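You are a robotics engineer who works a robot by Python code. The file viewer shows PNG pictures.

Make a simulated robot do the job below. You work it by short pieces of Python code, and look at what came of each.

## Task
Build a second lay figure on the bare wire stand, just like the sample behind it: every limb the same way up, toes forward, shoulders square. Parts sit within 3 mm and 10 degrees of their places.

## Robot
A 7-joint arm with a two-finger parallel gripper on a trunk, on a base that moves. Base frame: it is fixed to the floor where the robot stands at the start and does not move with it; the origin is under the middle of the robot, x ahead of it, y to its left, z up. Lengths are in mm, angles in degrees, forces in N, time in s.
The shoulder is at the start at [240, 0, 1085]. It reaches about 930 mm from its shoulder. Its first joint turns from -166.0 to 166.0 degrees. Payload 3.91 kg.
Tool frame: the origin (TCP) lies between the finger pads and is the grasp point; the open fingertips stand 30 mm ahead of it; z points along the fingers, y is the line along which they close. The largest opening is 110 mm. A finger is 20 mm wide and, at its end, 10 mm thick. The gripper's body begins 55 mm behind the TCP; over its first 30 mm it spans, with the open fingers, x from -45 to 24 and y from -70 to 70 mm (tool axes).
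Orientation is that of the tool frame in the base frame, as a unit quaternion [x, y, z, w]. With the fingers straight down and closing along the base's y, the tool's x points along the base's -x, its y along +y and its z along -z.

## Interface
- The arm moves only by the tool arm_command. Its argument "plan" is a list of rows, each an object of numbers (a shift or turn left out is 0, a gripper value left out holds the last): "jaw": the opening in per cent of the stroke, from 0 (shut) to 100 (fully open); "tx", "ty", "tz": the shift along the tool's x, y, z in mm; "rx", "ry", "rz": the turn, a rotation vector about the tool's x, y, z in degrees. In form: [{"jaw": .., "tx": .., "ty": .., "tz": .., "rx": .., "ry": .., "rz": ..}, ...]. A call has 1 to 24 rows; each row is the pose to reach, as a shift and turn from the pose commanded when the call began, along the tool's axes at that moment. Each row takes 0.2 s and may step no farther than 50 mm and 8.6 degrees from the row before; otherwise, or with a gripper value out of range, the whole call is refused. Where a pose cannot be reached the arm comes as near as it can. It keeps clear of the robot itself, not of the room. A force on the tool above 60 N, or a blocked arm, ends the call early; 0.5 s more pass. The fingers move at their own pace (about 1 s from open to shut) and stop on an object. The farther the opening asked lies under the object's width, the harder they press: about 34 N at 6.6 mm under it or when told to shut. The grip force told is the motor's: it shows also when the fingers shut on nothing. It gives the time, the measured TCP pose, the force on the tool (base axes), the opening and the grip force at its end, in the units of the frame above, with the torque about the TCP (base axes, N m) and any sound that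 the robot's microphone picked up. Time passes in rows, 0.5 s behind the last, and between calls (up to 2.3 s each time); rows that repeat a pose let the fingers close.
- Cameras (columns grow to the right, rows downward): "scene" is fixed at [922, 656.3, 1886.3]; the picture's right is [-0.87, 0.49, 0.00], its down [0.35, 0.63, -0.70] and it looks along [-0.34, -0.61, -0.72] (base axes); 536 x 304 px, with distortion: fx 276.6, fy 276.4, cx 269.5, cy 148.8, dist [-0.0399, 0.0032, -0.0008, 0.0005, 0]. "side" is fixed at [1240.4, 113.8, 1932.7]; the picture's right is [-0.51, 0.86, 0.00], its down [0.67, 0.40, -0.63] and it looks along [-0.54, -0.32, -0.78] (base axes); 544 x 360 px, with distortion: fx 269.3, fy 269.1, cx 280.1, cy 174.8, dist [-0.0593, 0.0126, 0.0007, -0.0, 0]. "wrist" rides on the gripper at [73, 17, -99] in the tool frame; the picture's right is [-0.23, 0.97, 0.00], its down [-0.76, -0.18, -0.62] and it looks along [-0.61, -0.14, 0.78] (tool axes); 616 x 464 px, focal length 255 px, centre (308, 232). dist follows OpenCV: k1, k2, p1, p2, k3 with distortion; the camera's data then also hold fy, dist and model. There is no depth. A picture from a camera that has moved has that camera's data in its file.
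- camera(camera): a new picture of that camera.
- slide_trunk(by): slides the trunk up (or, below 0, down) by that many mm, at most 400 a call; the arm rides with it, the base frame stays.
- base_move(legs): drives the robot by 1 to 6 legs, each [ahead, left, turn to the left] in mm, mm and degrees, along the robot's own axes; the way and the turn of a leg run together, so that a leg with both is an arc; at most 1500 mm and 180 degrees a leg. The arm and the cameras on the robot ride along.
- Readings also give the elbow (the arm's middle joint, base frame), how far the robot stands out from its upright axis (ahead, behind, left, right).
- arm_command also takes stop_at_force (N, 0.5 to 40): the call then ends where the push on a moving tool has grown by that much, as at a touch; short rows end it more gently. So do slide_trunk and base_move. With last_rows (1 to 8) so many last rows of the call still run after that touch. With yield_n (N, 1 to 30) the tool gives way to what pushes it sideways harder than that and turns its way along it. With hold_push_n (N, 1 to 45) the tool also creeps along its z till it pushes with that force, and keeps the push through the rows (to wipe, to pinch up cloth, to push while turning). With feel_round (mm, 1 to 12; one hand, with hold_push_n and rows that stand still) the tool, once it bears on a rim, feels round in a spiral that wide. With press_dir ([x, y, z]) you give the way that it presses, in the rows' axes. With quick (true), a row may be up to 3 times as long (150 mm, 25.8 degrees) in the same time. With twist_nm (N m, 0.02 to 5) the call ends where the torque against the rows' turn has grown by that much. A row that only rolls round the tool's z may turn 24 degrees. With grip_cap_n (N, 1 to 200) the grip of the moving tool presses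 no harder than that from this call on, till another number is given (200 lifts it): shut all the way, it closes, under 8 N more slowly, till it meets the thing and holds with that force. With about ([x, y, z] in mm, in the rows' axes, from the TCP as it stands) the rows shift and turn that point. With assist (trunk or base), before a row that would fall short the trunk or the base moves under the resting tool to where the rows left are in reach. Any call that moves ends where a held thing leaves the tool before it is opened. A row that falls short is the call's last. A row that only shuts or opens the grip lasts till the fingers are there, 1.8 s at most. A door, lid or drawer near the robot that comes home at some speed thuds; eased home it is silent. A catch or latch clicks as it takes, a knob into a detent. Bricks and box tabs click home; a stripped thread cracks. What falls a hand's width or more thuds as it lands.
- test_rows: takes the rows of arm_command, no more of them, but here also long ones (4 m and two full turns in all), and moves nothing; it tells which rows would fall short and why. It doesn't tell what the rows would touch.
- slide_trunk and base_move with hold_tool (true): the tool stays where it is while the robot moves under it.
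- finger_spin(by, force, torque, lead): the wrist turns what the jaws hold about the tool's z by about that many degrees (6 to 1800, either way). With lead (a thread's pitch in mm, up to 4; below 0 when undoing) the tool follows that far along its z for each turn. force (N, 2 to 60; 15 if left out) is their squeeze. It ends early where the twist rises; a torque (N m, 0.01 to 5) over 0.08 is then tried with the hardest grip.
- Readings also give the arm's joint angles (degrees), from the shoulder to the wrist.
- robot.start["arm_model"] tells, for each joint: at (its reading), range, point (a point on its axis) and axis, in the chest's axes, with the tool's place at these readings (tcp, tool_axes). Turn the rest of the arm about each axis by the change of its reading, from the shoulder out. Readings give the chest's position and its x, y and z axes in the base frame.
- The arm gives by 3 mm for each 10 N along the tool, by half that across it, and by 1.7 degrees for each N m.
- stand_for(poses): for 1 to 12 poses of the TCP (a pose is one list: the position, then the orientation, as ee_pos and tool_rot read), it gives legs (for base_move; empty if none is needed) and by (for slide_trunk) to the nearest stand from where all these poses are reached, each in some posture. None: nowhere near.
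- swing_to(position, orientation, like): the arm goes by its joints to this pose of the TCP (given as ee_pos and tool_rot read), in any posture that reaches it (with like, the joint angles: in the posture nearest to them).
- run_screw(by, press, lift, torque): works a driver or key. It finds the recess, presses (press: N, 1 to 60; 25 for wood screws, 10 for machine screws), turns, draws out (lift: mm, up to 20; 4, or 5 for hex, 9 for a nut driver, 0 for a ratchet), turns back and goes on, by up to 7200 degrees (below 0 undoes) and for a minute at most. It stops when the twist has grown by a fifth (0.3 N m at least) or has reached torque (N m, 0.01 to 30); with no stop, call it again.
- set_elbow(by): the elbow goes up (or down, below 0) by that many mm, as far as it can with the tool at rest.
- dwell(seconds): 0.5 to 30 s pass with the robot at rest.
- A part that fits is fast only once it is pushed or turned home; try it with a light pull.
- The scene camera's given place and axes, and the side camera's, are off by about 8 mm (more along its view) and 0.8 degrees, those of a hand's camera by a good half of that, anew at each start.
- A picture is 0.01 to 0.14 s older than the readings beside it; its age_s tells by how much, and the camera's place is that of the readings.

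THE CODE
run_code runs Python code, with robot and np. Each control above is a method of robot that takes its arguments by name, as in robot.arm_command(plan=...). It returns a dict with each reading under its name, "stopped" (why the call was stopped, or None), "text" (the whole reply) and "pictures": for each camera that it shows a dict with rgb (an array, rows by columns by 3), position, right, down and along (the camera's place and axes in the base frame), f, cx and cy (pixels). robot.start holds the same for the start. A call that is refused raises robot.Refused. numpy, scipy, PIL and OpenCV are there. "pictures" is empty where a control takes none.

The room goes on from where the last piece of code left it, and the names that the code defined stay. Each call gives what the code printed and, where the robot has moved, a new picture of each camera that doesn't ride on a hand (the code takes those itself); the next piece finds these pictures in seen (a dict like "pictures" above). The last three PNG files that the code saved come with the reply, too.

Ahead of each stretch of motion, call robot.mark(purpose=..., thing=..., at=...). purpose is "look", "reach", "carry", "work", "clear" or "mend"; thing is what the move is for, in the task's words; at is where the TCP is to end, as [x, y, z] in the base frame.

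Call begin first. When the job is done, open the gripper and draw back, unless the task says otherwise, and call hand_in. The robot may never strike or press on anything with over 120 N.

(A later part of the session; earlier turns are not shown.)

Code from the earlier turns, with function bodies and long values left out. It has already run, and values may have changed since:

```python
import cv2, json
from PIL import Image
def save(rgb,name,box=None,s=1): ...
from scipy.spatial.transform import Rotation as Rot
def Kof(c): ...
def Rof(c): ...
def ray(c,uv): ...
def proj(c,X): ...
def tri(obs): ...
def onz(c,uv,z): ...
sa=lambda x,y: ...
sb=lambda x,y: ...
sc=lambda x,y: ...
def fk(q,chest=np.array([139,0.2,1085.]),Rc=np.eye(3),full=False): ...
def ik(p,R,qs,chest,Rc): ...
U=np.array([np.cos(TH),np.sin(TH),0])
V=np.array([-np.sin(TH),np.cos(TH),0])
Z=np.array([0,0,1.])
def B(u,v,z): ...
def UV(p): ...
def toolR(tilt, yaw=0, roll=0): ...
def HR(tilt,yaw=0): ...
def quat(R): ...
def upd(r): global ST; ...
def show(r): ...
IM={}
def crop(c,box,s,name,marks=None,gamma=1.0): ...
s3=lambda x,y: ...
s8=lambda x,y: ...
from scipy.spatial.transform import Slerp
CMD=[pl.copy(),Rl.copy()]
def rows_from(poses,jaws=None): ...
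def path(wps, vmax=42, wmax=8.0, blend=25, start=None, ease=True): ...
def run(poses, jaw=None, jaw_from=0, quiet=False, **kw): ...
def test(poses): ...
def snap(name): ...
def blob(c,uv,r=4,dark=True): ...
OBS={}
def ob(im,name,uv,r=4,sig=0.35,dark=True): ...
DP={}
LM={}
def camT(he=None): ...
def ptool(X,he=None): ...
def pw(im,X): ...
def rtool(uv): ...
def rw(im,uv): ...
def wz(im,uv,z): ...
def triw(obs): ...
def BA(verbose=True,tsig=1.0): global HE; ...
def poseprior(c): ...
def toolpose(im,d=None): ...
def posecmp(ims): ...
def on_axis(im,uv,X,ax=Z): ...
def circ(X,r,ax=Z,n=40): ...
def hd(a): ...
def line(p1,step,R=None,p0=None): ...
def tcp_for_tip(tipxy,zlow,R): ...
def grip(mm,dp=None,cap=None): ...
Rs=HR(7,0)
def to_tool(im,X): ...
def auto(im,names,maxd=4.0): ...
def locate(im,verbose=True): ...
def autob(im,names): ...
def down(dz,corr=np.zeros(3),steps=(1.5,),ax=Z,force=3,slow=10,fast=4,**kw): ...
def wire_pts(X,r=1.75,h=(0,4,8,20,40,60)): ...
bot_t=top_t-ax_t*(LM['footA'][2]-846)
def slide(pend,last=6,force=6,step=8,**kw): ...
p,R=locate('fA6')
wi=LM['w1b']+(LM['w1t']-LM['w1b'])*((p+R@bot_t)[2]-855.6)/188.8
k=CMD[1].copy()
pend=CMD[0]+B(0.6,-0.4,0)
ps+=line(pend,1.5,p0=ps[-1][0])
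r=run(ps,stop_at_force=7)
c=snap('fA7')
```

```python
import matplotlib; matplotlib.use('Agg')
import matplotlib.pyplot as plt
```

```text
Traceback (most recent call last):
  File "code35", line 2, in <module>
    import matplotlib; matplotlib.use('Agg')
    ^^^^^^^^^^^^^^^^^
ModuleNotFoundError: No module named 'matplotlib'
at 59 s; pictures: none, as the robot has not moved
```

```python
def side_view(im,X,z0,z1,hw=24,s=5,ax=Z,gamma=0.75):
    # picture resampled on the plane through the axis that faces the camera
    o,_=rw(im,(308,232));a=np.cross(ax,X-o);a/=np.linalg.norm(a)
    hh,ww=np.mgrid[z1:z0:-1/s,-hw:hw:1/s]
    Pn=X+hh[...,None]*ax+ww[...,None]*a
    uv=pw(im,Pn.reshape(-1,3)).reshape(hh.shape+(2,)).astype(np.float32)
    out=cv2.remap(IM[im]['rgb'],uv[...,0],uv[...,1],cv2.INTER_CUBIC)
    out=(255*(out/255.)**gamma).astype(np.uint8).copy()
    for h in range(int(np.ceil(z0/10))*10,int(z1),10):
        y=int((z1-h)*s);cv2.line(out,(0,y),(8,y),(255,255,0),1);cv2.putText(out,str(h),(10,y+4),0,0.35,(255,255,0),1)
    for w_ in range(-hw//5*5,hw,5):
        x=int((w_+hw)*s)
        for y in range(0,out.shape[0],10): cv2.circle(out,(x,y),0,(0,255,255) if w_ else (255,0,0),-1)
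    return out
def base_of(n,z=845.5): return np.r_[LM[n][:2],z]
tiles=[side_view(im,base_of(n),-10,90) for im,n in (('fB10','shinA'),('fA6','shinB'),('W0','shinA'),('fA6','thighA'),('fA1','thighB'),('fA6','upperA'),('fA1','upperB'))]
t2=[side_view(im,base_of(n),-10,90) for im,n in (('fB6','foreA'),('fB3','foreA'),('W0','foreA'),('fB6','head'),('W0','head'),('fB2','waist'),('fA6','kneeA'))]
Image.fromarray(np.vstack([np.hstack(tiles),np.hstack(t2)])).save('a.png')
```

```text
at 59 s; pictures: a.png
```

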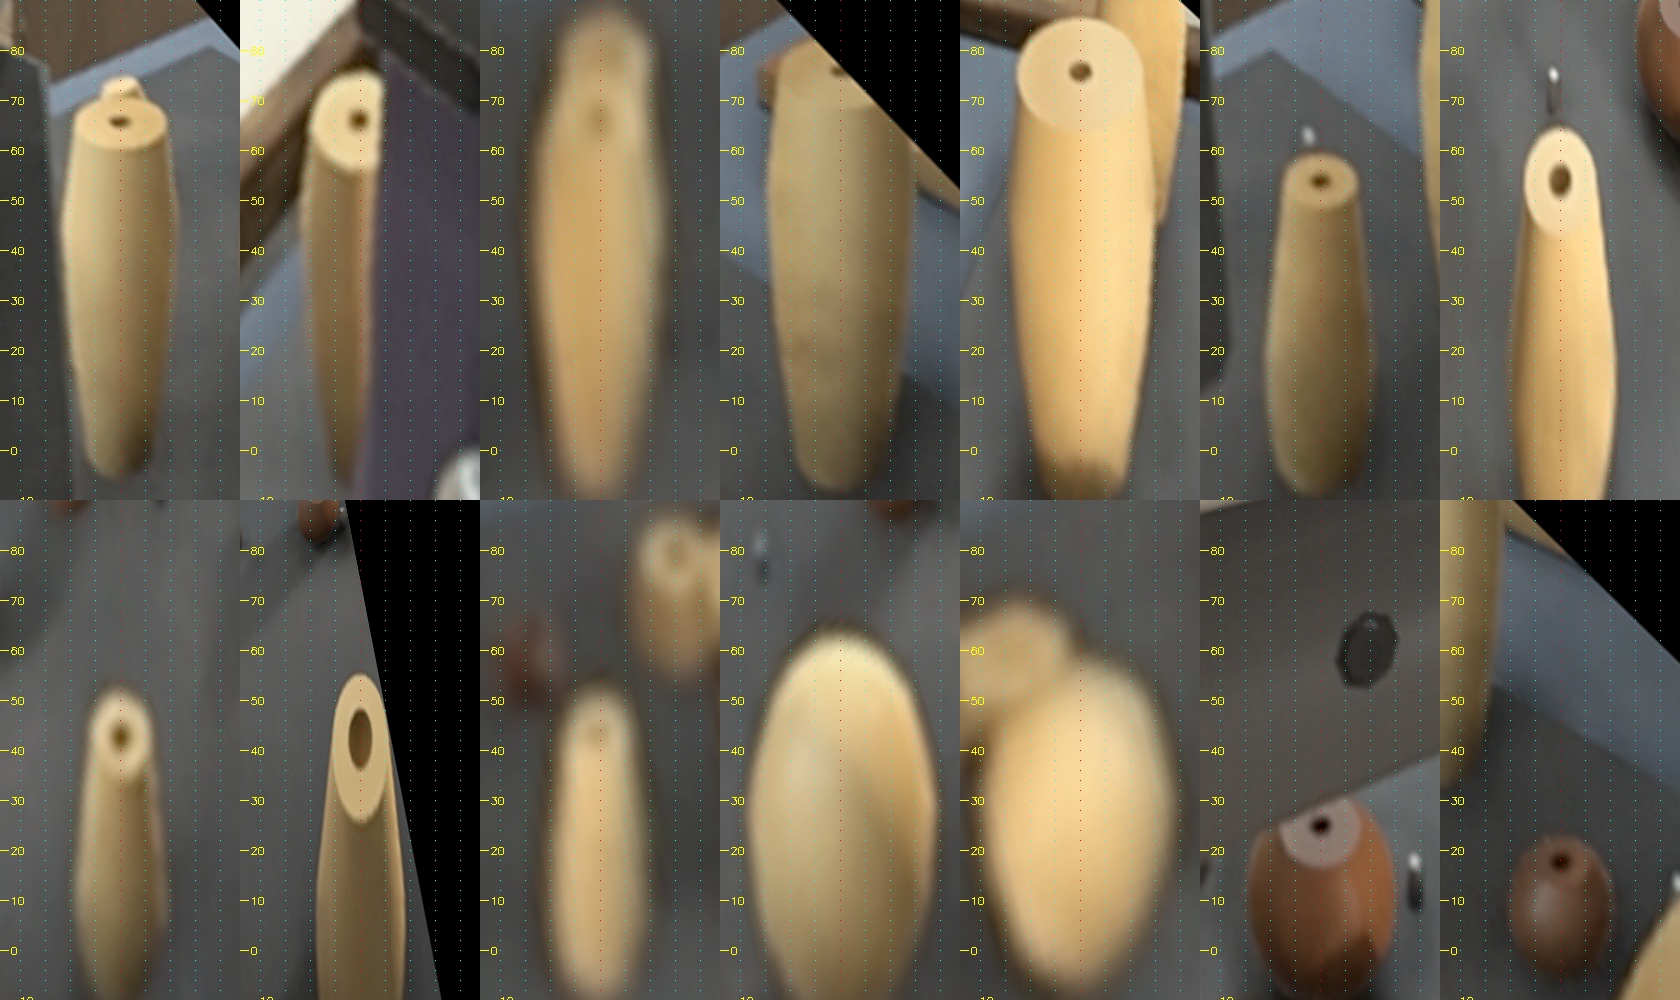

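```python
def on_tool_plane(uv,k,val):
    o,d=rtool(uv);return o+d*(val-o[k])/d[k]
for uv in((312,175.5),(327,173.5),(335.5,198.5),(342.5,199),(358.5,266)): print(on_tool_plane(uv,0,10))
for uv in((90,314),(496,253),(557,324),(40,385)): print(on_tool_plane(uv,2,-55),on_tool_plane(uv,0,24))
PROF={'shin':[(0,7),(22,9.8),(45,11.7),(66,9.5)],'thigh':[(0,9.5),(25,12.7),(50,14.5),(76,12.8)],'upper':[(0,9),(18,10.8),(36,9.2),(54,7.3)],'fore':[(0,7.5),(12,9),(28,7.6),(43,6)],
'head':[(0,7),(8,12),(18,17),(27,18.7),(38,16),(45,10),(48,1)],'waist':[(0,8),(5,13),(12.5,15),(20,13),(25,8)],'knee':[(0,5.5),(4,9),(8.8,10.3),(13.5,9),(17.5,5.5)],'elbow':[(0,4),(3,6.7),(6.5,7.7),(10,6.7),(13,4)],
'hand':[(0,6),(12,9),(30,4)],'foot':[(0,10.5),(16,7.2)],'pin':[(0,2),(11,2)]}
def kind(n): return [k for k in PROF if n.startswith(k)][0]
def lathe(X,prof,ax=Z,ex=1,ey=1):
    pr=np.array(prof,float);hs=np.linspace(pr[0,0],pr[-1,0],max(2,int(pr[-1,0]/3)));out=[]
    for h in hs:
        r_=np.interp(h,pr[:,0],pr[:,1]);q=circ(np.zeros(3),r_,ax,max(6,int(r_*2.2)))
        out.append(X+ax*h+np.outer(q@U,U)*ex+np.outer(q@V,V)*ey+np.outer(q@Z,Z))
    out.append(circ(X+ax*hs[-1],pr[-1,1]/2,ax,8));return np.vstack(out)
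def rod(a,b,r=2):
    L=np.linalg.norm(b-a);return lathe(a,[(0,r),(L,r)],(b-a)/L)
MZ=845.5
SC={}
POS={n:base_of(n) for n in('shinA','shinB','thighA','thighB','upperA','upperB','foreA','head','waist','kneeA','kneeB','elbowA','elbowB')}
POS.update(foreB=B(883,331.3,MZ),handA=B(822.3,32,MZ),handB=B(822.8,232,MZ))
for n,X in POS.items(): SC[n]=lathe(X,PROF[kind(n)])
for i,(u_,v_) in enumerate([(822.5,-18),(822.5,82),(822.5,132),(822.5,182),(822.5,282),(822.5,332),(883,282),(951.6,24.5),(951.6,-11.7)]): SC['pin%d'%i]=lathe(B(u_,v_,MZ),PROF['pin'])
W1=B(1052.3,233.1,0);W2=B(1052.4,269.0,0);TIPZ=1044.4;BASEZ=855.7
SC['w1']=rod(W1+BASEZ*Z,W1+TIPZ*Z);SC['w2']=rod(W2+BASEZ*Z,W2+TIPZ*Z)
SC['stand']=lathe((W1+W2)/2+840*Z,[(0,58),(15.7,56)])
for n,Wx in(('footR',W1),('footL',W2)): SC[n]=np.vstack([lathe(Wx+BASEZ*Z,PROF['foot']),lathe(Wx+BASEZ*Z-25*U,[(0,10),(9,9)])])
PEL=[(0,30),(12,33),(35.7,21)];CHE=[(0,20),(25,28),(55,34),(68,22)]
SC['pelvis']=np.vstack([lathe(base_of('pelvw'),PEL,ex=.6),rod(LM['pelvw'],LM['pelvtip'])])
cb=base_of('chest');ARM=np.radians(28)
SC['chest']=np.vstack([lathe(cb,CHE,ex=.6)]+[np.vstack([lathe(cb+s_*42*V+48*Z,PROF['knee']),rod(cb+s_*46*V+65*Z,cb+s_*102.7*V+171.6*Z)]) for s_ in(-1,1)])
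uu,vv=np.mgrid[750:1200:8,-100:365:8];SC['mat']=np.outer(uu.ravel(),U)+np.outer(vv.ravel(),V)+MZ*Z
SC['rods']=np.vstack([rod(B(u_,v_,850),B(u_,v_,990),4) for u_ in(795,895) for v_ in(-105,-205)])
def sbox(Pt,lo,hi):
    c_=(np.array(lo)+hi)/2;h=(np.array(hi)-lo)/2;q=np.abs(Pt-c_)-h
    return np.linalg.norm(np.maximum(q,0),axis=1)+np.minimum(q.max(1),0)
def scap(Pt,a,b,r):
    a=np.array(a,float);b=np.array(b,float);t=np.clip((Pt-a)@(b-a)/max((b-a)@(b-a),1e-9),0,1);return np.linalg.norm(Pt-a-t[:,None]*(b-a),axis=1)-r
def hand_sdf(Pt,g):
    Q=Pt.copy();Q[:,1]=np.abs(Q[:,1])
    rr=np.hypot(Pt[:,0],Pt[:,1])
    fl=np.stack([rr-33,np.abs(Pt[:,2]+135)-35],1);fl=np.linalg.norm(np.maximum(fl,0),axis=1)+np.minimum(fl.max(1),0)
    return {'finger':np.minimum.reduce([sbox(Q,(-10,g/2,12),(10,g/2+10.5,30)),sbox(Q,(-10,g/2,-45),(10,g/2+14,12)),sbox(Q,(-14,g/2-2,-55),(14,g/2+16,-45))]),
     'body':np.minimum(sbox(Pt,(-24,-68,-100),(24,68,-55)),sbox(Pt,(-45,-20,-100),(-24,20,-55))),'wrist':np.minimum(fl,scap(Pt,(0,0,-205),(0,0,-205),55)),
     'cam':np.minimum(scap(Pt,(81,19,-109),(81,19,-109),21),scap(Pt,(30,7,-115),(81,19,-110),4))}
def clear(p,R,g,skip=(),n=4):
    out=[]
    for k,Pw in SC.items():
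        if k in skip: continue
        d=hand_sdf((Pw-p)@R,g);kk=min(d,key=lambda a:d[a].min());out.append((round(float(d[kk].min()),1),k,kk))
    return sorted(out)[:n]
def clear_path(ps,g,skip=(),held=None,n=4):
    best={}
    full=[tuple(CMD)]+list(ps) if False else list(ps)
    for i,(p,R) in enumerate(full):
        for d,k,kk in clear(p,R,g,skip,8):
            if k not in best or d<best[k][0]: best[k]=(d,k,kk,i)
        if held is not None:
            from scipy.spatial import cKDTree
            t=cKDTree(held@R.T+p)
            for k,Pw in SC.items():
                if k in skip: continue
                d=round(float(t.query(Pw)[0].min()),1)
                if k not in best or d<best[k][0]: best[k]=(d,k,'held',i)
    return sorted(best.values())[:n]
def gpose(X,R,g_t): return X-R@np.array(g_t,float)
GT=(0,0,18)
for nm,yaw in(('shinB',0),('shinB',-20),('shinB',15),('shinA',60),('shinA',30)):
    R=HR(25,yaw);print(nm,yaw,clear(gpose(POS[nm]+45*Z,R,GT),R,34,(nm,)))
for Wx,yaw in((W2,0),(W2,15),(W2,-15)):
    R=HR(25,yaw);print('place',yaw,clear(gpose(Wx+(871.7+45)*Z,R,GT),R,30,()))
SC['shinL']=lathe(W2+871.7*Z,PROF['shin'])
for Wx,yaw in((W1,45),(W1,60),(W1,70)):
    R=HR(25,yaw);print('place',yaw,clear(gpose(Wx+(871.7+45)*Z,R,GT),R,30,()))
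SC.pop('shinL');
```

```text
[10.  10.  29.7]
[10.  18.1 28.4]
[10.  20.2  2.3]
[10.  23.2  0.8]
[ 10.   23.5 -40. ]
[ 24.2 -52.1 -55. ] [ 24.  -52.4 -54.8]
[ 23.6  53.4 -55. ] [ 24.   53.1 -55.3]
[-12.2  78.3 -55. ] [ 24.   53.2 -72.8]
[ -12.8 -106.5  -55. ] [ 24.  -51.5 -73. ]
shinB 0 [(3.9, 'thighB', 'finger'), (30.1, 'mat', 'finger'), (42.7, 'foreB', 'finger'), (53.2, 'upperB', 'body')]
shinB -20 [(4.4, 'thighB', 'finger'), (29.9, 'mat', 'finger'), (36.7, 'foreB', 'finger'), (54.1, 'pin6', 'finger')]
shinB 15 [(2.2, 'thighB', 'finger'), (29.9, 'mat', 'finger'), (37.8, 'foreB', 'finger'), (53.8, 'upperB', 'body')]
shinA 60 [(18.9, 'upperA', 'finger'), (22.7, 'foreA', 'finger'), (25.9, 'thighA', 'body'), (30.0, 'mat', 'finger')]
shinA 30 [(8.1, 'upperA', 'finger'), (12.7, 'foreA', 'finger'), (25.6, 'thighA', 'body'), (30.0, 'mat', 'finger')]
place 0 [(4.9, 'w1', 'finger'), (7.5, 'w2', 'body'), (30.2, 'footR', 'finger'), (31.0, 'footL', 'finger')]
place 15 [(-1.2, 'w1', 'body'), (7.3, 'w2', 'body'), (30.1, 'footR', 'finger'), (31.1, 'footL', 'finger')]
place -15 [(4.4, 'w1', 'finger'), (7.3, 'w2', 'body'), (31.0, 'footL', 'finger'), (31.2, 'footR', 'finger')]
place 45 [(0.7, 'shinL', 'finger'), (4.7, 'chest', 'body'), (7.3, 'w1', 'body'), (9.5, 'w2', 'finger')]
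place 60 [(5.9, 'shinL', 'finger'), (7.5, 'w1', 'body'), (15.3, 'w2', 'finger'), (17.5, 'chest', 'body')]
place 70 [(7.3, 'w1', 'body'), (8.8, 'shinL', 'finger'), (17.8, 'w2', 'cam'), (18.2, 'chest', 'body')]
at 59 s; pictures: none, as the robot has not moved
```

```python
def vis(im,n):
    # is the landmark hidden by the hand?
    p,R=toolpose(im);Xt=(LM[n]-p)@R;o=camT()[0];ts=np.linspace(0.18,0.97,60)[:,None];Pt=o+(Xt-o)*ts
    d=hand_sdf(Pt,IM[im]['gw']);return min(d['finger'].min(),sbox(Pt,(-24,-53,-100),(24,53,-55)).min())>2.0
ONMAT=['elbowB','foreA','shinA','shinB','upperA','upperB','thighA','thighB','kneeA','kneeB','chest','waist']
TIPS=['w1t','w2t','armLt','pelvtip']
def look(name,skip=(),hide=None,verbose=True):
    c=snap(name);DP.pop(name,None)
    def ok(n):
        if n in skip or not vis(name,n): return False
        if hide is not None and np.linalg.norm(pw(name,LM[n])-hide[0])<hide[1]: return False
        return True
    import io,contextlib
    for it in range(2):
        for k in [k for k in OBS if k[0]==name]: OBS.pop(k)
        with contextlib.redirect_stdout(io.StringIO()):
            auto(name,[n for n in ONMAT if ok(n)]);autob(name,[n for n in TIPS if ok(n) and (((LM[n]-toolpose(name)[0])@toolpose(name)[1]-camT()[0])@camT()[1])[2]>60])
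        if not any(k[0]==name for k in OBS): print('no landmarks');return toolpose(name)
        p,R=locate(name,False)
    bad=[n for (i,n) in OBS if i==name and np.linalg.norm(pw(name,LM[n])-OBS[(i,n)][0])>1.2]
    for n in bad: OBS.pop((name,n))
    if bad: print('dropped',bad)
    if not any(k[0]==name for k in OBS): DP.pop(name,None);print('no landmarks');return toolpose(name)
    return locate(name,verbose)
Rg=HR(25,-10);pg=gpose(POS['shinB']+45*Z,Rg,GT)
p=CMD[0].copy()
ps=path([(p+80*Z,Rs),(B(965,275,1000),HR(15,-5)),(pg+50*Z,Rg)],blend=20)
print(len(ps),clear_path(ps,24,('footR',)));test(ps)
robot.mark(purpose='clear',thing='second foot',at=(p+80*Z).tolist())
grip(24)
robot.mark(purpose='reach',thing='left shin',at=pg.tolist())
run(ps,jaw=33,jaw_from=4)
p,R=look('sB1');crop(IM['sB1'],(0,0,616,330),3,'a.png')
```

```text
8 [(4.9, 'w1', 'cam', 0), (8.5, 'w2', 'body', 0), (12.5, 'thighB', 'finger', 6), (14.3, 'shinB', 'finger', 7)]
every row is in reach
t 59.9 stop None uvz [1025.2  231.5  890.4] F [ 0.1  0.  -0.4] M [0.02, -0.03, -0.02] grip 24.6 0.0 q [-30.4  96.1  99.5  56.5  81.1  78.5 -13.2] elbow [ 642.8  277.1 1114.8] chest [259.9, -14.1, 1083.3]
    ['mean force: [0.31, 0.17, -0.18]', "joints allow a turn about the tool's z of: [180.0, -160.0]"]
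t 61.9 stop None uvz [934.2 332.1 957.8] F [-0.1 -0.5 -1.2] M [0.0, 0.0, -0.03] grip 33.4 0.1 q [-60.9  98.5  90.4  86.   82.9  65.2  -2.9] elbow [ 489.   391.7 1136.8] chest [260.0, -14.0, 1083.4]
    ["joints allow a turn about the tool's z of: [170.0, -170.0]"]
   meas-cmd [-1.3  0.2  1. ] [0.08, -0.23, -0.12]
sB1 true-cmd [-0.01, -0.53, 0.48] rot [0.05, -0.04, -0.08] {'elbowB': 0.1, 'shinB': 0.4, 'upperB': 0.4, 'thighB': 0.6, 'kneeB': 0.1}
at 62 s; pictures: scene, side, a.png
```

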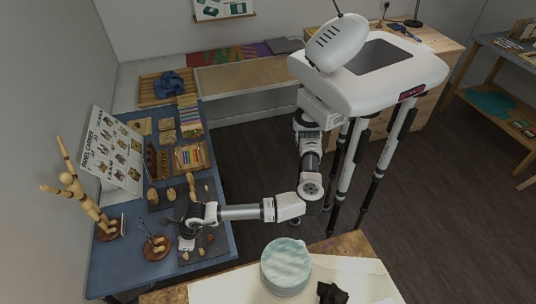

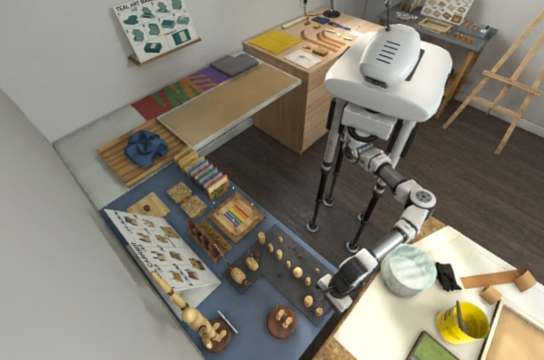

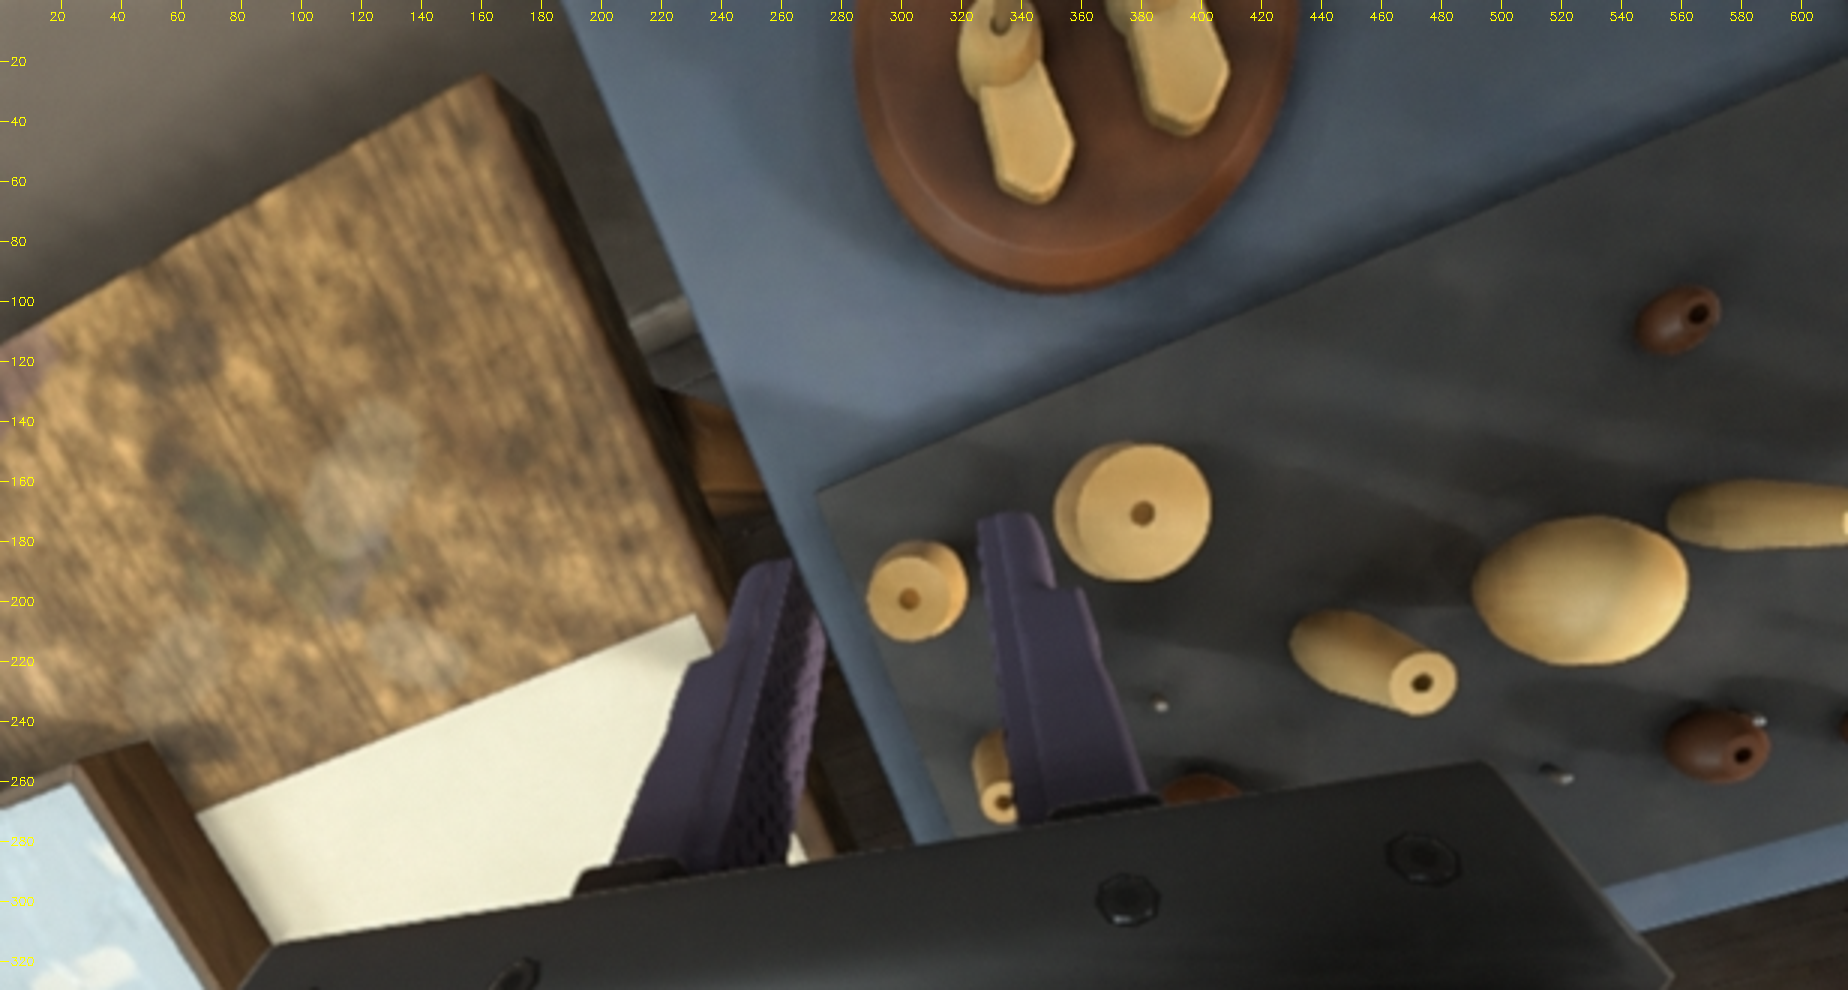

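```python
BA(False)
def refresh():
    for n in POS:
        if n in LM and n in SC: POS[n]=base_of(n);SC[n]=lathe(POS[n],PROF[kind(n)])
refresh();print(UV(LM['shinB']),UV(LM['thighB']))
def overlay(im,bot,ax,prof,name,box=None,s=8,extra=None):
    pts=[ptool(bot+circ(ax*h,r_,ax,28)) for h,r_ in prof]+[ptool(bot+circ(ax*prof[-1][0],2.2,ax,12))]
    m=np.vstack(pts)
    if box is None:
        c_=m.mean(0);box=(max(0,c_[0]-60),max(0,c_[1]-60),c_[0]+60,c_[1]+60)
    if extra is not None: m=np.vstack([m,extra])
    crop(IM[im],box,s,name,marks=m,gamma=0.8)
HELD={}
def take(nm,pg,tag,cap=22,tol=0.7):
    p,R=look(tag+'2');e=(np.r_[LM[nm][:2],pg[2]]-np.r_[POS[nm][:2],pg[2]])+pg-p
    ey=(e@R[:,1])*R[:,1];print('err',UV(e),'across',round(float(e@R[:,1]),2))
    grip(0,dp=ey if np.linalg.norm(ey)>tol else None,cap=cap)
    ONMAT.remove(nm) if nm in ONMAT else None
    p,R=look(tag+'3')
    H=PROF[kind(nm)][-1][0]
    top0=(LM[nm]-p)@R;ax=R.T@Z
    depth=((top0-camT()[0])@camT()[1])[2]
    b=blob(IM[tag+'3'],ptool(top0),4.2*255/depth)
    top=to_tool(tag+'3',wz(tag+'3',b,LM[nm][2]))
    HELD.update(nm=nm,top=top,ax=ax,bot=top-ax*H,uv=b,r=4.2*255/depth,H=H,top0=top0)
    print('top before',top0.round(2).tolist(),'after',top.round(2).tolist(),'bottom',HELD['bot'].round(2).tolist())
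    overlay(tag+'3',HELD['bot'],ax,PROF[kind(nm)],'a.png')
pg=gpose(POS['shinB']+45*Z,Rg,GT)
run(path([(pg,Rg)],vmax=22))
take('shinB',pg,'sB')
```

```text
HE [-0.96, 2.68, 2.04, -0.24, 0.83, -0.18, -0.28] sd [0.3, 0.24, 0.48, 0.06, 0.06, 0.09, 0.45] cost 56.7 n 332
[942.7 330.8 912.1] [942.7 280.9 921.9]
t 63.0 stop None uvz [934.5 331.5 907.7] F [ 0.2  0.1 -0.1] M [0.05, 0.03, 0.0] grip 33.4 0.0 q [-61.   95.1  94.   87.   86.5  61.4  -3.8] elbow [ 493.3  395.  1113.8] chest [260.0, -14.1, 1083.3]
    ["joints allow a turn about the tool's z of: [170.0, -170.0]"]
   meas-cmd [-0.7 -0.6  0.9] [0.06, -0.2, 0.01]
sB2 true-cmd [-0.57, -0.68, 0.87] rot [0.09, -0.07, 0.03] {'shinB': 0.1, 'upperB': 0.1, 'thighB': 0.2}
err [ 0.6  0.7 -0.9] across -0.77
t 64.3 stop None uvz [935.1 333.  907.8] F [ 0.2 -0.9 -0.5] M [0.01, 0.01, 0.01] grip 21.6 19.5 q [-61.   95.   94.   86.8  86.5  61.4  -3.6] elbow [ 493.3  395.  1113.8] chest [259.9, -14.1, 1083.3]
    ["joints allow a turn about the tool's z of: [170.0, -170.0]"]
sB3 true-cmd [-0.68, -0.83, 0.59] rot [0.11, -0.06, -0.03] {'upperB': 0.0, 'thighB': 0.1}
top before [9.37, -0.19, -0.83] after [9.46, -0.12, -0.78] bottom [-18.45, 0.03, 59.02]
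at 64 s; pictures: scene, side, a.png
```

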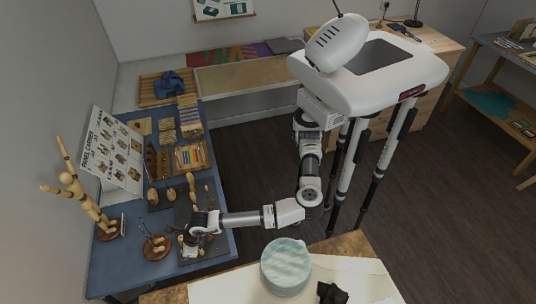

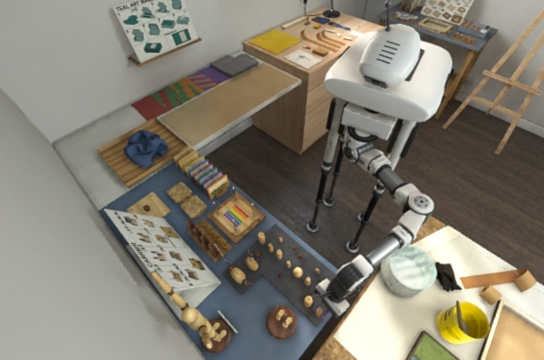

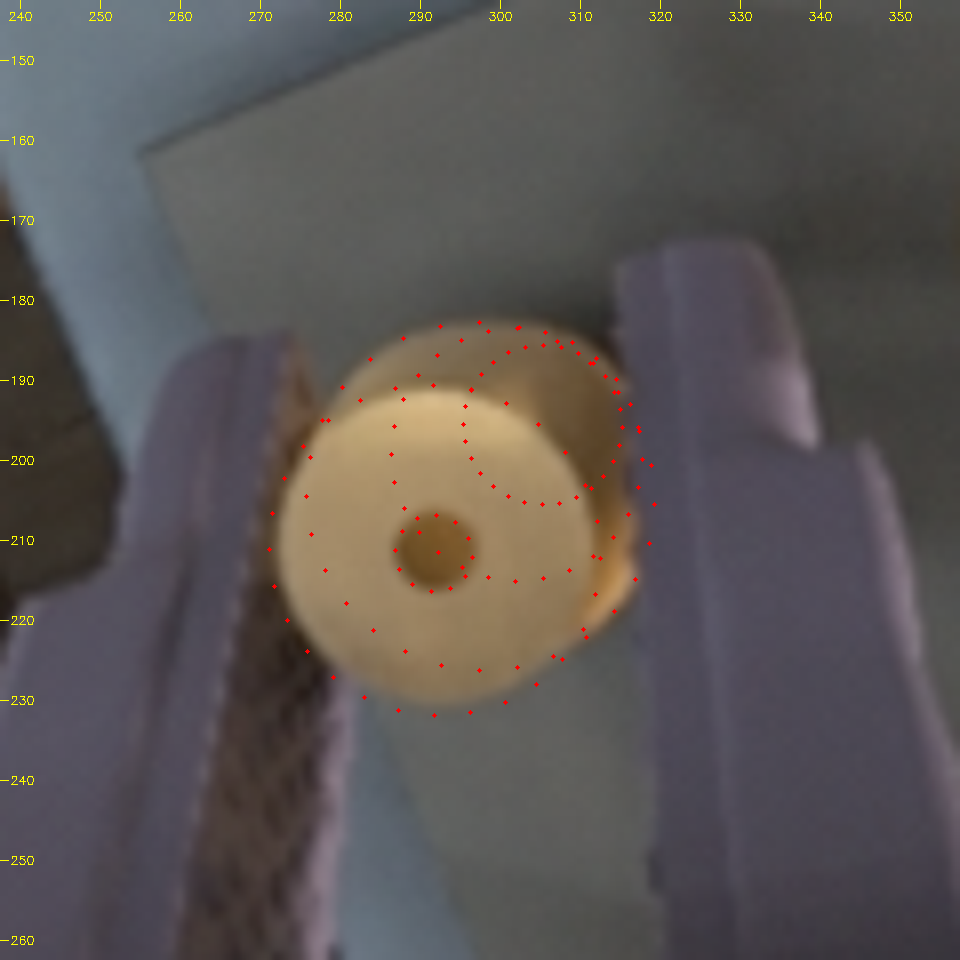

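```python
def heldpts(): return lathe(np.zeros(3),PROF[kind(HELD['nm'])],Z)@np.array([np.cross([0,1,0],HELD['ax']),[0,1,0],HELD['ax']])+HELD['bot']
def check_held(im):
    b=blob(IM[im],HELD['uv'],HELD['r']);print('held bore moved px',(b-HELD['uv']).round(2).tolist());return b
def aim(im,tip,ax=Z):
    p,R=toolpose(im);e=tip-(p+R@HELD['bot']);lat=e-ax*(e@ax)
    print('tip - bottom: lateral',UV(lat).round(2).tolist(),'along',round(float(e@ax),1),'axis',(100*UV(R@HELD['ax'])).round(1).tolist());return lat,float(e@ax)
SC.pop('shinB');SC['pin_sB']=lathe(POS['shinB'],PROF['pin'])
tip=W2+TIPZ*Z
pt=tip+5*Z-Rg@HELD['bot'];p=CMD[0].copy()
ps=line(p+8*Z,4)[:2]+path([(p+70*Z,Rg),(pt+B(-45,22,14),Rg),(pt+14*Z,Rg),(pt,Rg)],start=(p+8*Z,Rg),vmax=36,blend=25)
print(len(ps),clear_path(ps[4:],22,held=heldpts()));test(ps)
robot.mark(purpose='carry',thing='left shin onto the left leg wire',at=gpose(W2+916.7*Z,Rg,GT).tolist())
run(ps)
p,R=look('sB4',skip=('w2t',),hide=(HELD['uv'],34));check_held('sB4');lat,al=aim('sB4',tip)
overlay('sB4',HELD['bot'],HELD['ax'],PROF['shin'],'a.png',box=(200,100,420,270),s=6,extra=[pw('sB4',LM['w1t']),pw('sB4',tip)])
```

```text
12 [(7.1, 'w2', 'held', 7), (27.4, 'w1', 'held', 7), (30.5, 'thighB', 'held', 0), (75.4, 'foreB', 'held', 0)]
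every row is in reach
t 67.2 stop None uvz [1042.9  270.9 1110.3] F [ 0.  -0.3 -0.1] M [0.01, 0.0, 0.0] grip 21.6 19.6 q [-35.5 108.6  86.2  51.9  75.9  79.3   3.7] elbow [ 609.2  290.  1198.8] chest [259.9, -14.1, 1083.4]
    ["joints allow a turn about the tool's z of: [160.0, -180.0]"]
   meas-cmd [-1.4  0.4 -0.4] [0.06, -0.2, 0.01]
dropped ['w1t']
sB4 true-cmd [-1.62, 1.46, -0.21] rot [0.19, -0.03, 0.01] {'elbowB': 0.2, 'shinA': 0.1, 'upperA': 0.1, 'thighA': 0.1, 'kneeA': 0.1, 'chest': 0.1, 'armLt': 0.2}
held bore moved px [0.31, -0.25]
tip - bottom: lateral [1.63, -1.67, 0.0] along -4.8 axis [0.1, -0.1, 100.0]
at 67 s; pictures: scene, side, a.png
```

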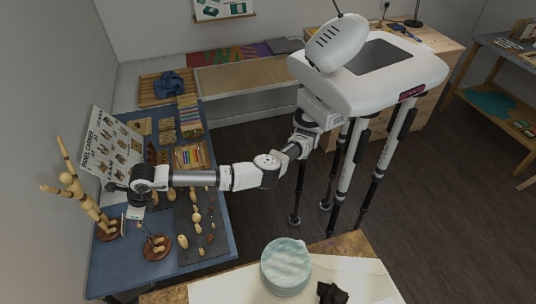

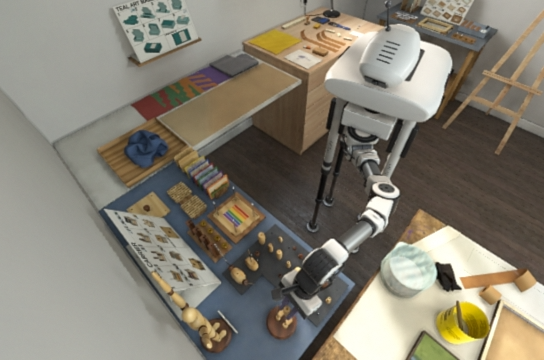

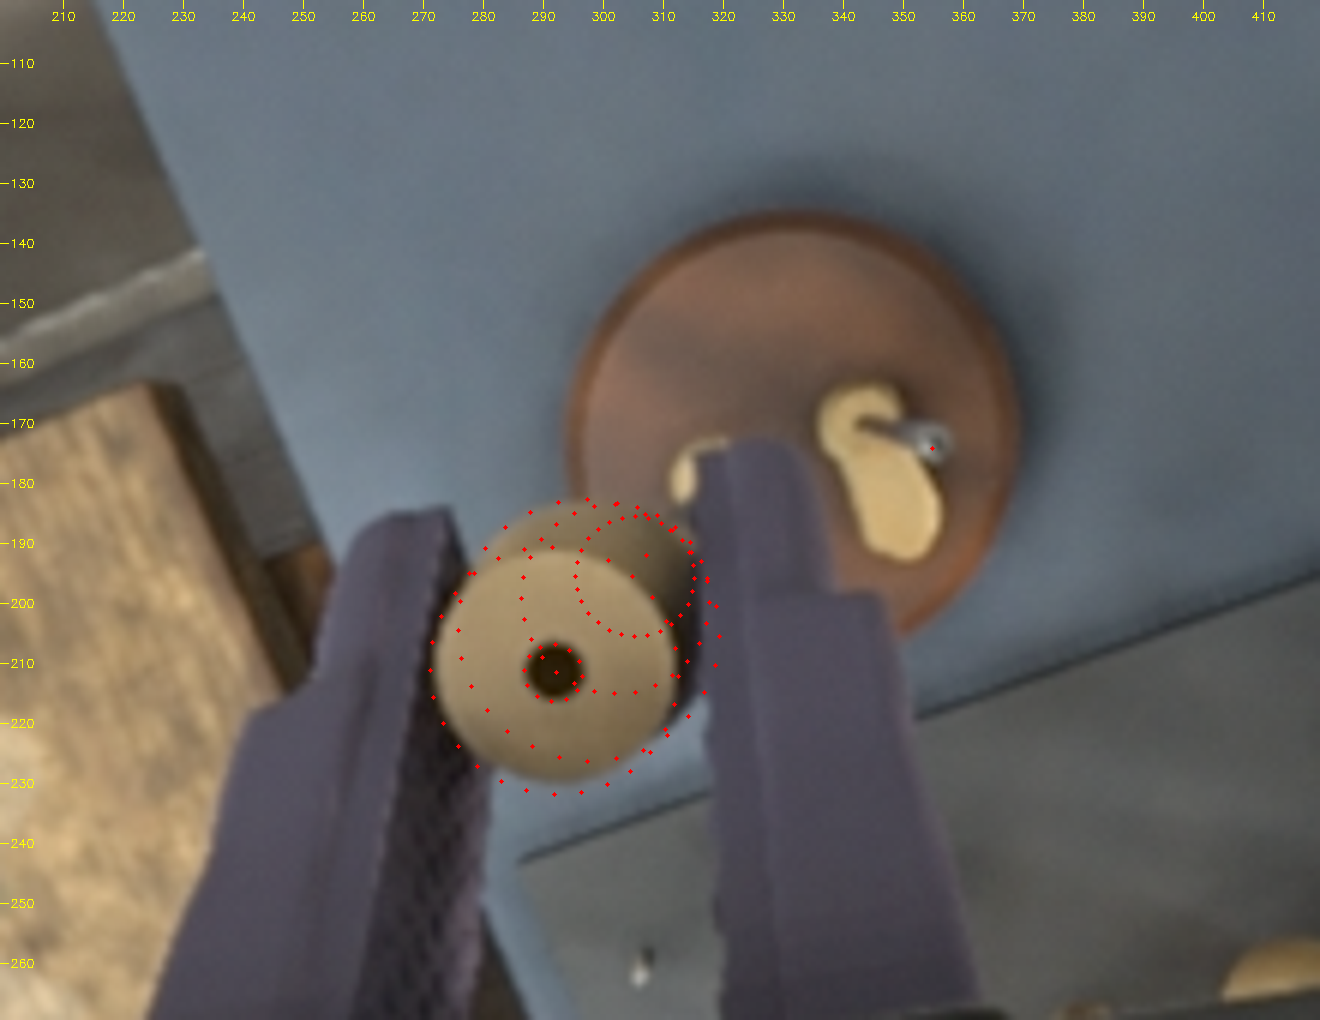

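```python
LM['w1c']=W1+(TIPZ-1.5)*Z;LM['w2c']=W2+(TIPZ-1.5)*Z
p0=CMD[0]+B(0.3,-0.4,0)
run([(p0-Z*d,Rg) for d in(1,2,3)])
p,R=look('sB5',skip=('w2t',),hide=(HELD['uv'],34));lat,al=aim('sB5',tip)
crop(IM['sB5'],(330,150,380,200),16,'a.png',marks=pw('sB5',circ(LM['w1c'],2.0,n=12)),gamma=0.8)
```

```text
t 68.1 stop None uvz [1044.2  271.1 1109.5] F [ 0.5  0.1 -0.5] M [-0.01, 0.01, -0.01] grip 21.6 19.6 q [-35.4 108.4  86.3  52.   76.1  79.1   3.6] elbow [ 609.6  287.2 1201.6] chest [260.0, -14.1, 1083.3]
    ["joints allow a turn about the tool's z of: [160.0, -180.0]"]
   meas-cmd [-0.4  1.   1.8] [0.06, -0.2, 0.01]
dropped ['w1t']
sB5 true-cmd [-0.79, 0.62, 1.02] rot [0.14, -0.09, 0.03] {'elbowB': 0.1, 'shinA': 0.0, 'upperA': 0.0, 'thighA': 0.1, 'kneeA': 0.1, 'chest': 0.1, 'armLt': 0.2}
tip - bottom: lateral [0.44, -0.39, 0.0] along -3.0 axis [-0.0, -0.1, 100.0]
at 68 s; pictures: scene, side, a.png
```

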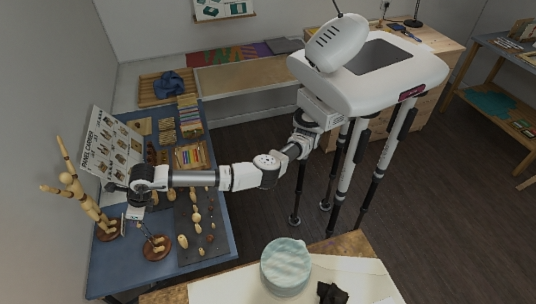

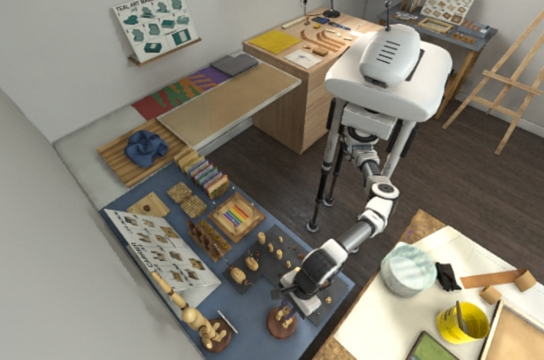

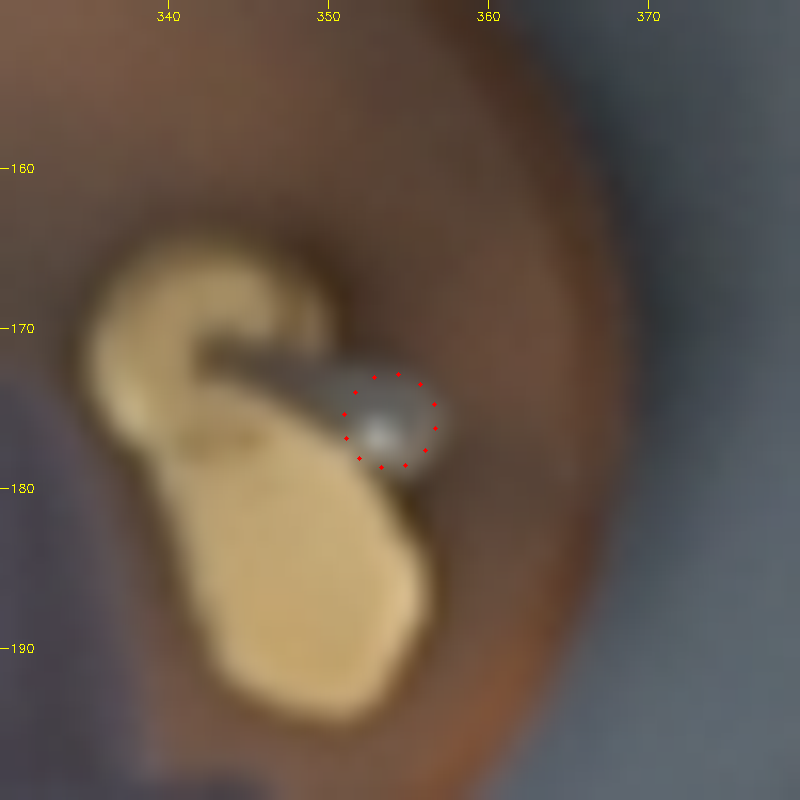

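```python
def thread(total,corr=np.zeros(3),ax=Z,slow=12,last=6,force=7,drift=np.zeros(3),**kw):
    # down along ax by total: slow at the mouth and at the seat
    k=CMD[1].copy();p0=CMD[0]+corr
    ds=list(np.arange(1.5,min(slow,total)+1e-6,1.5));d0=ds[-1]
    mid=total-last-d0
    if mid>1:
        n=int(min(24-len(ds)-int(np.ceil(last/1.5)),np.ceil(mid/5)));ds+=list(d0+mid*np.arange(1,n+1)/n)
    rem=total-ds[-1]
    if rem>0.1: n=int(np.ceil(rem/1.5-1e-6));ds+=list(ds[-1]+rem*np.arange(1,n+1)/n)
    r=run([(p0-ax*d+drift*d/total,k) for d in ds],stop_at_force=force,**kw)
    if r['stopped']:
        d=(p0-np.array(r['ee_pos']))@ax;CMD[1]=k;CMD[0]=p0-ax*d+drift*d/total
    print('bottom at',UV(CMD[0]+CMD[1]@HELD['bot']))
    return r
zb=(CMD[0]+CMD[1]@HELD['bot'])[2]
r=thread(zb-869.5,corr=B(0.1,-0.1,0),drift=B(0.2,-0.2,0))
c=snap('sB6');crop(c,(150,60,450,300),5,'a.png',gamma=0.8)
```

```text
t 77.1 stop None uvz [1045.1  270.2  934. ] F [ 0.4 -1.   4.5] M [-0.04, -0.04, -0.01] grip 21.6 19.0 q [-40.3  96.   93.7  64.7  84.   64.1  -2. ] elbow [ 602.1  324.9 1120.4] chest [259.7, -14.1, 1083.5]
    ["joints allow a turn about the tool's z of: [170.0, -170.0]"]
   meas-cmd [0.2 0.5 3.2] [0.17, -0.24, 0.01]
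bottom at [1053.   268.3  869.5]
at 77 s; pictures: scene, side, a.png
```

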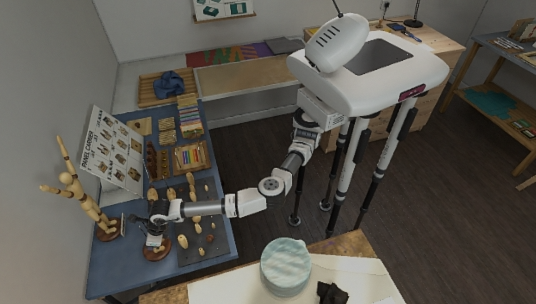

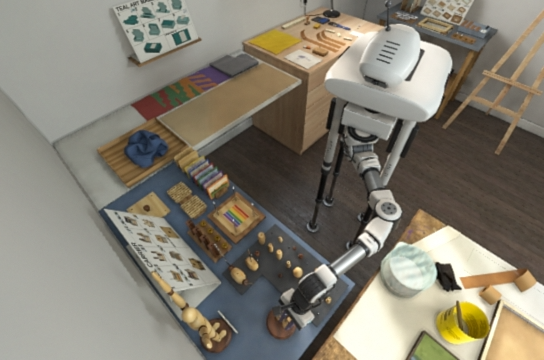

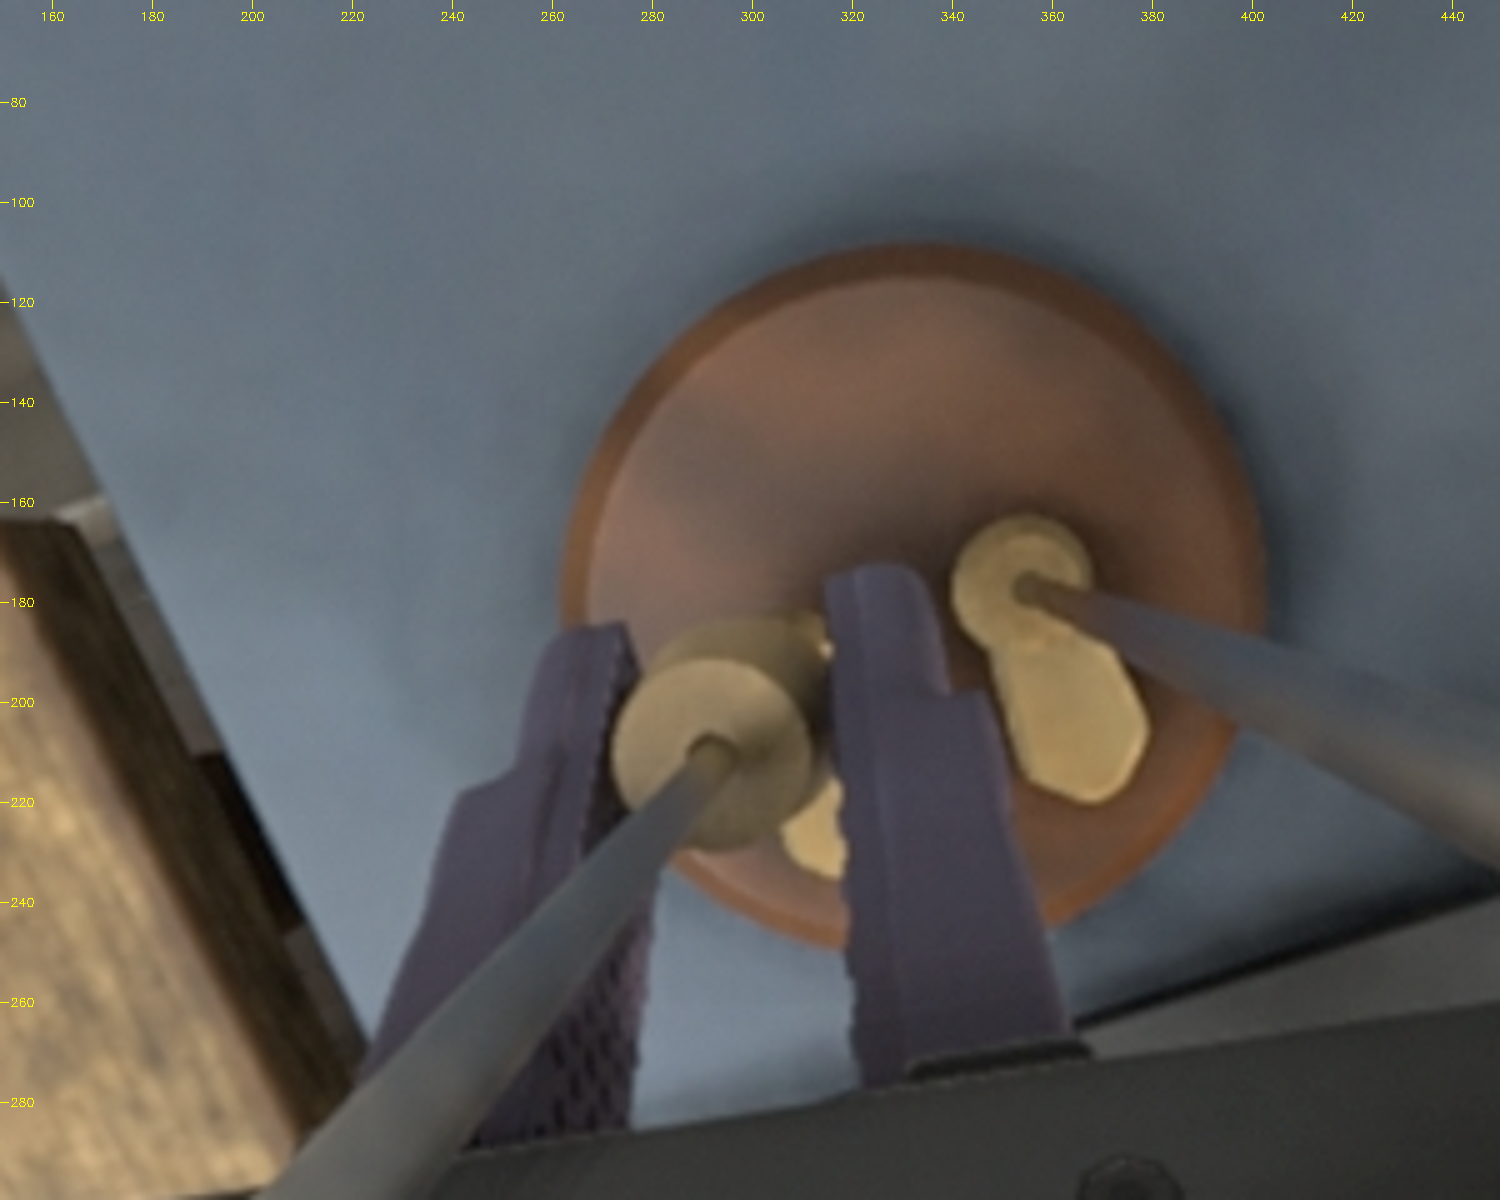

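```python
def dense(ps):
    out=[];prev=tuple(CMD)
    for p,R in ps:
        n=max(1,int(np.linalg.norm(p-prev[0])/8));sl=Slerp([0,1],Rot.from_matrix([prev[1],R]))
        out+=[(prev[0]+(p-prev[0])*(i+1)/n,sl((i+1)/n).as_matrix()) for i in range(n)];prev=(p,R)
    return out
SC['shinL']=lathe(W2+871.7*Z,PROF['shin'])
Rg2=HR(25,62);pg=gpose(POS['shinA']+45*Z,Rg2,GT);p=CMD[0].copy()
ps=path([(p+28*Z-3*hd(-10),Rg),(p+50*Z-50*hd(-10),Rg),(B(915,150,990),HR(25,40)),(pg+50*Z,Rg2)],blend=14)
print(len(ps),clear_path(dense(ps),30,n=6));test(ps)
```

```text
13 [(2.9, 'shinL', 'finger', 0), (4.1, 'w1', 'finger', 0), (8.7, 'w2', 'body', 0), (15.2, 'shinA', 'finger', 29), (37.1, 'thighB', 'finger', 11), (39.0, 'footR', 'finger', 0)]
every row is in reach
at 77 s; pictures: scene, side
```

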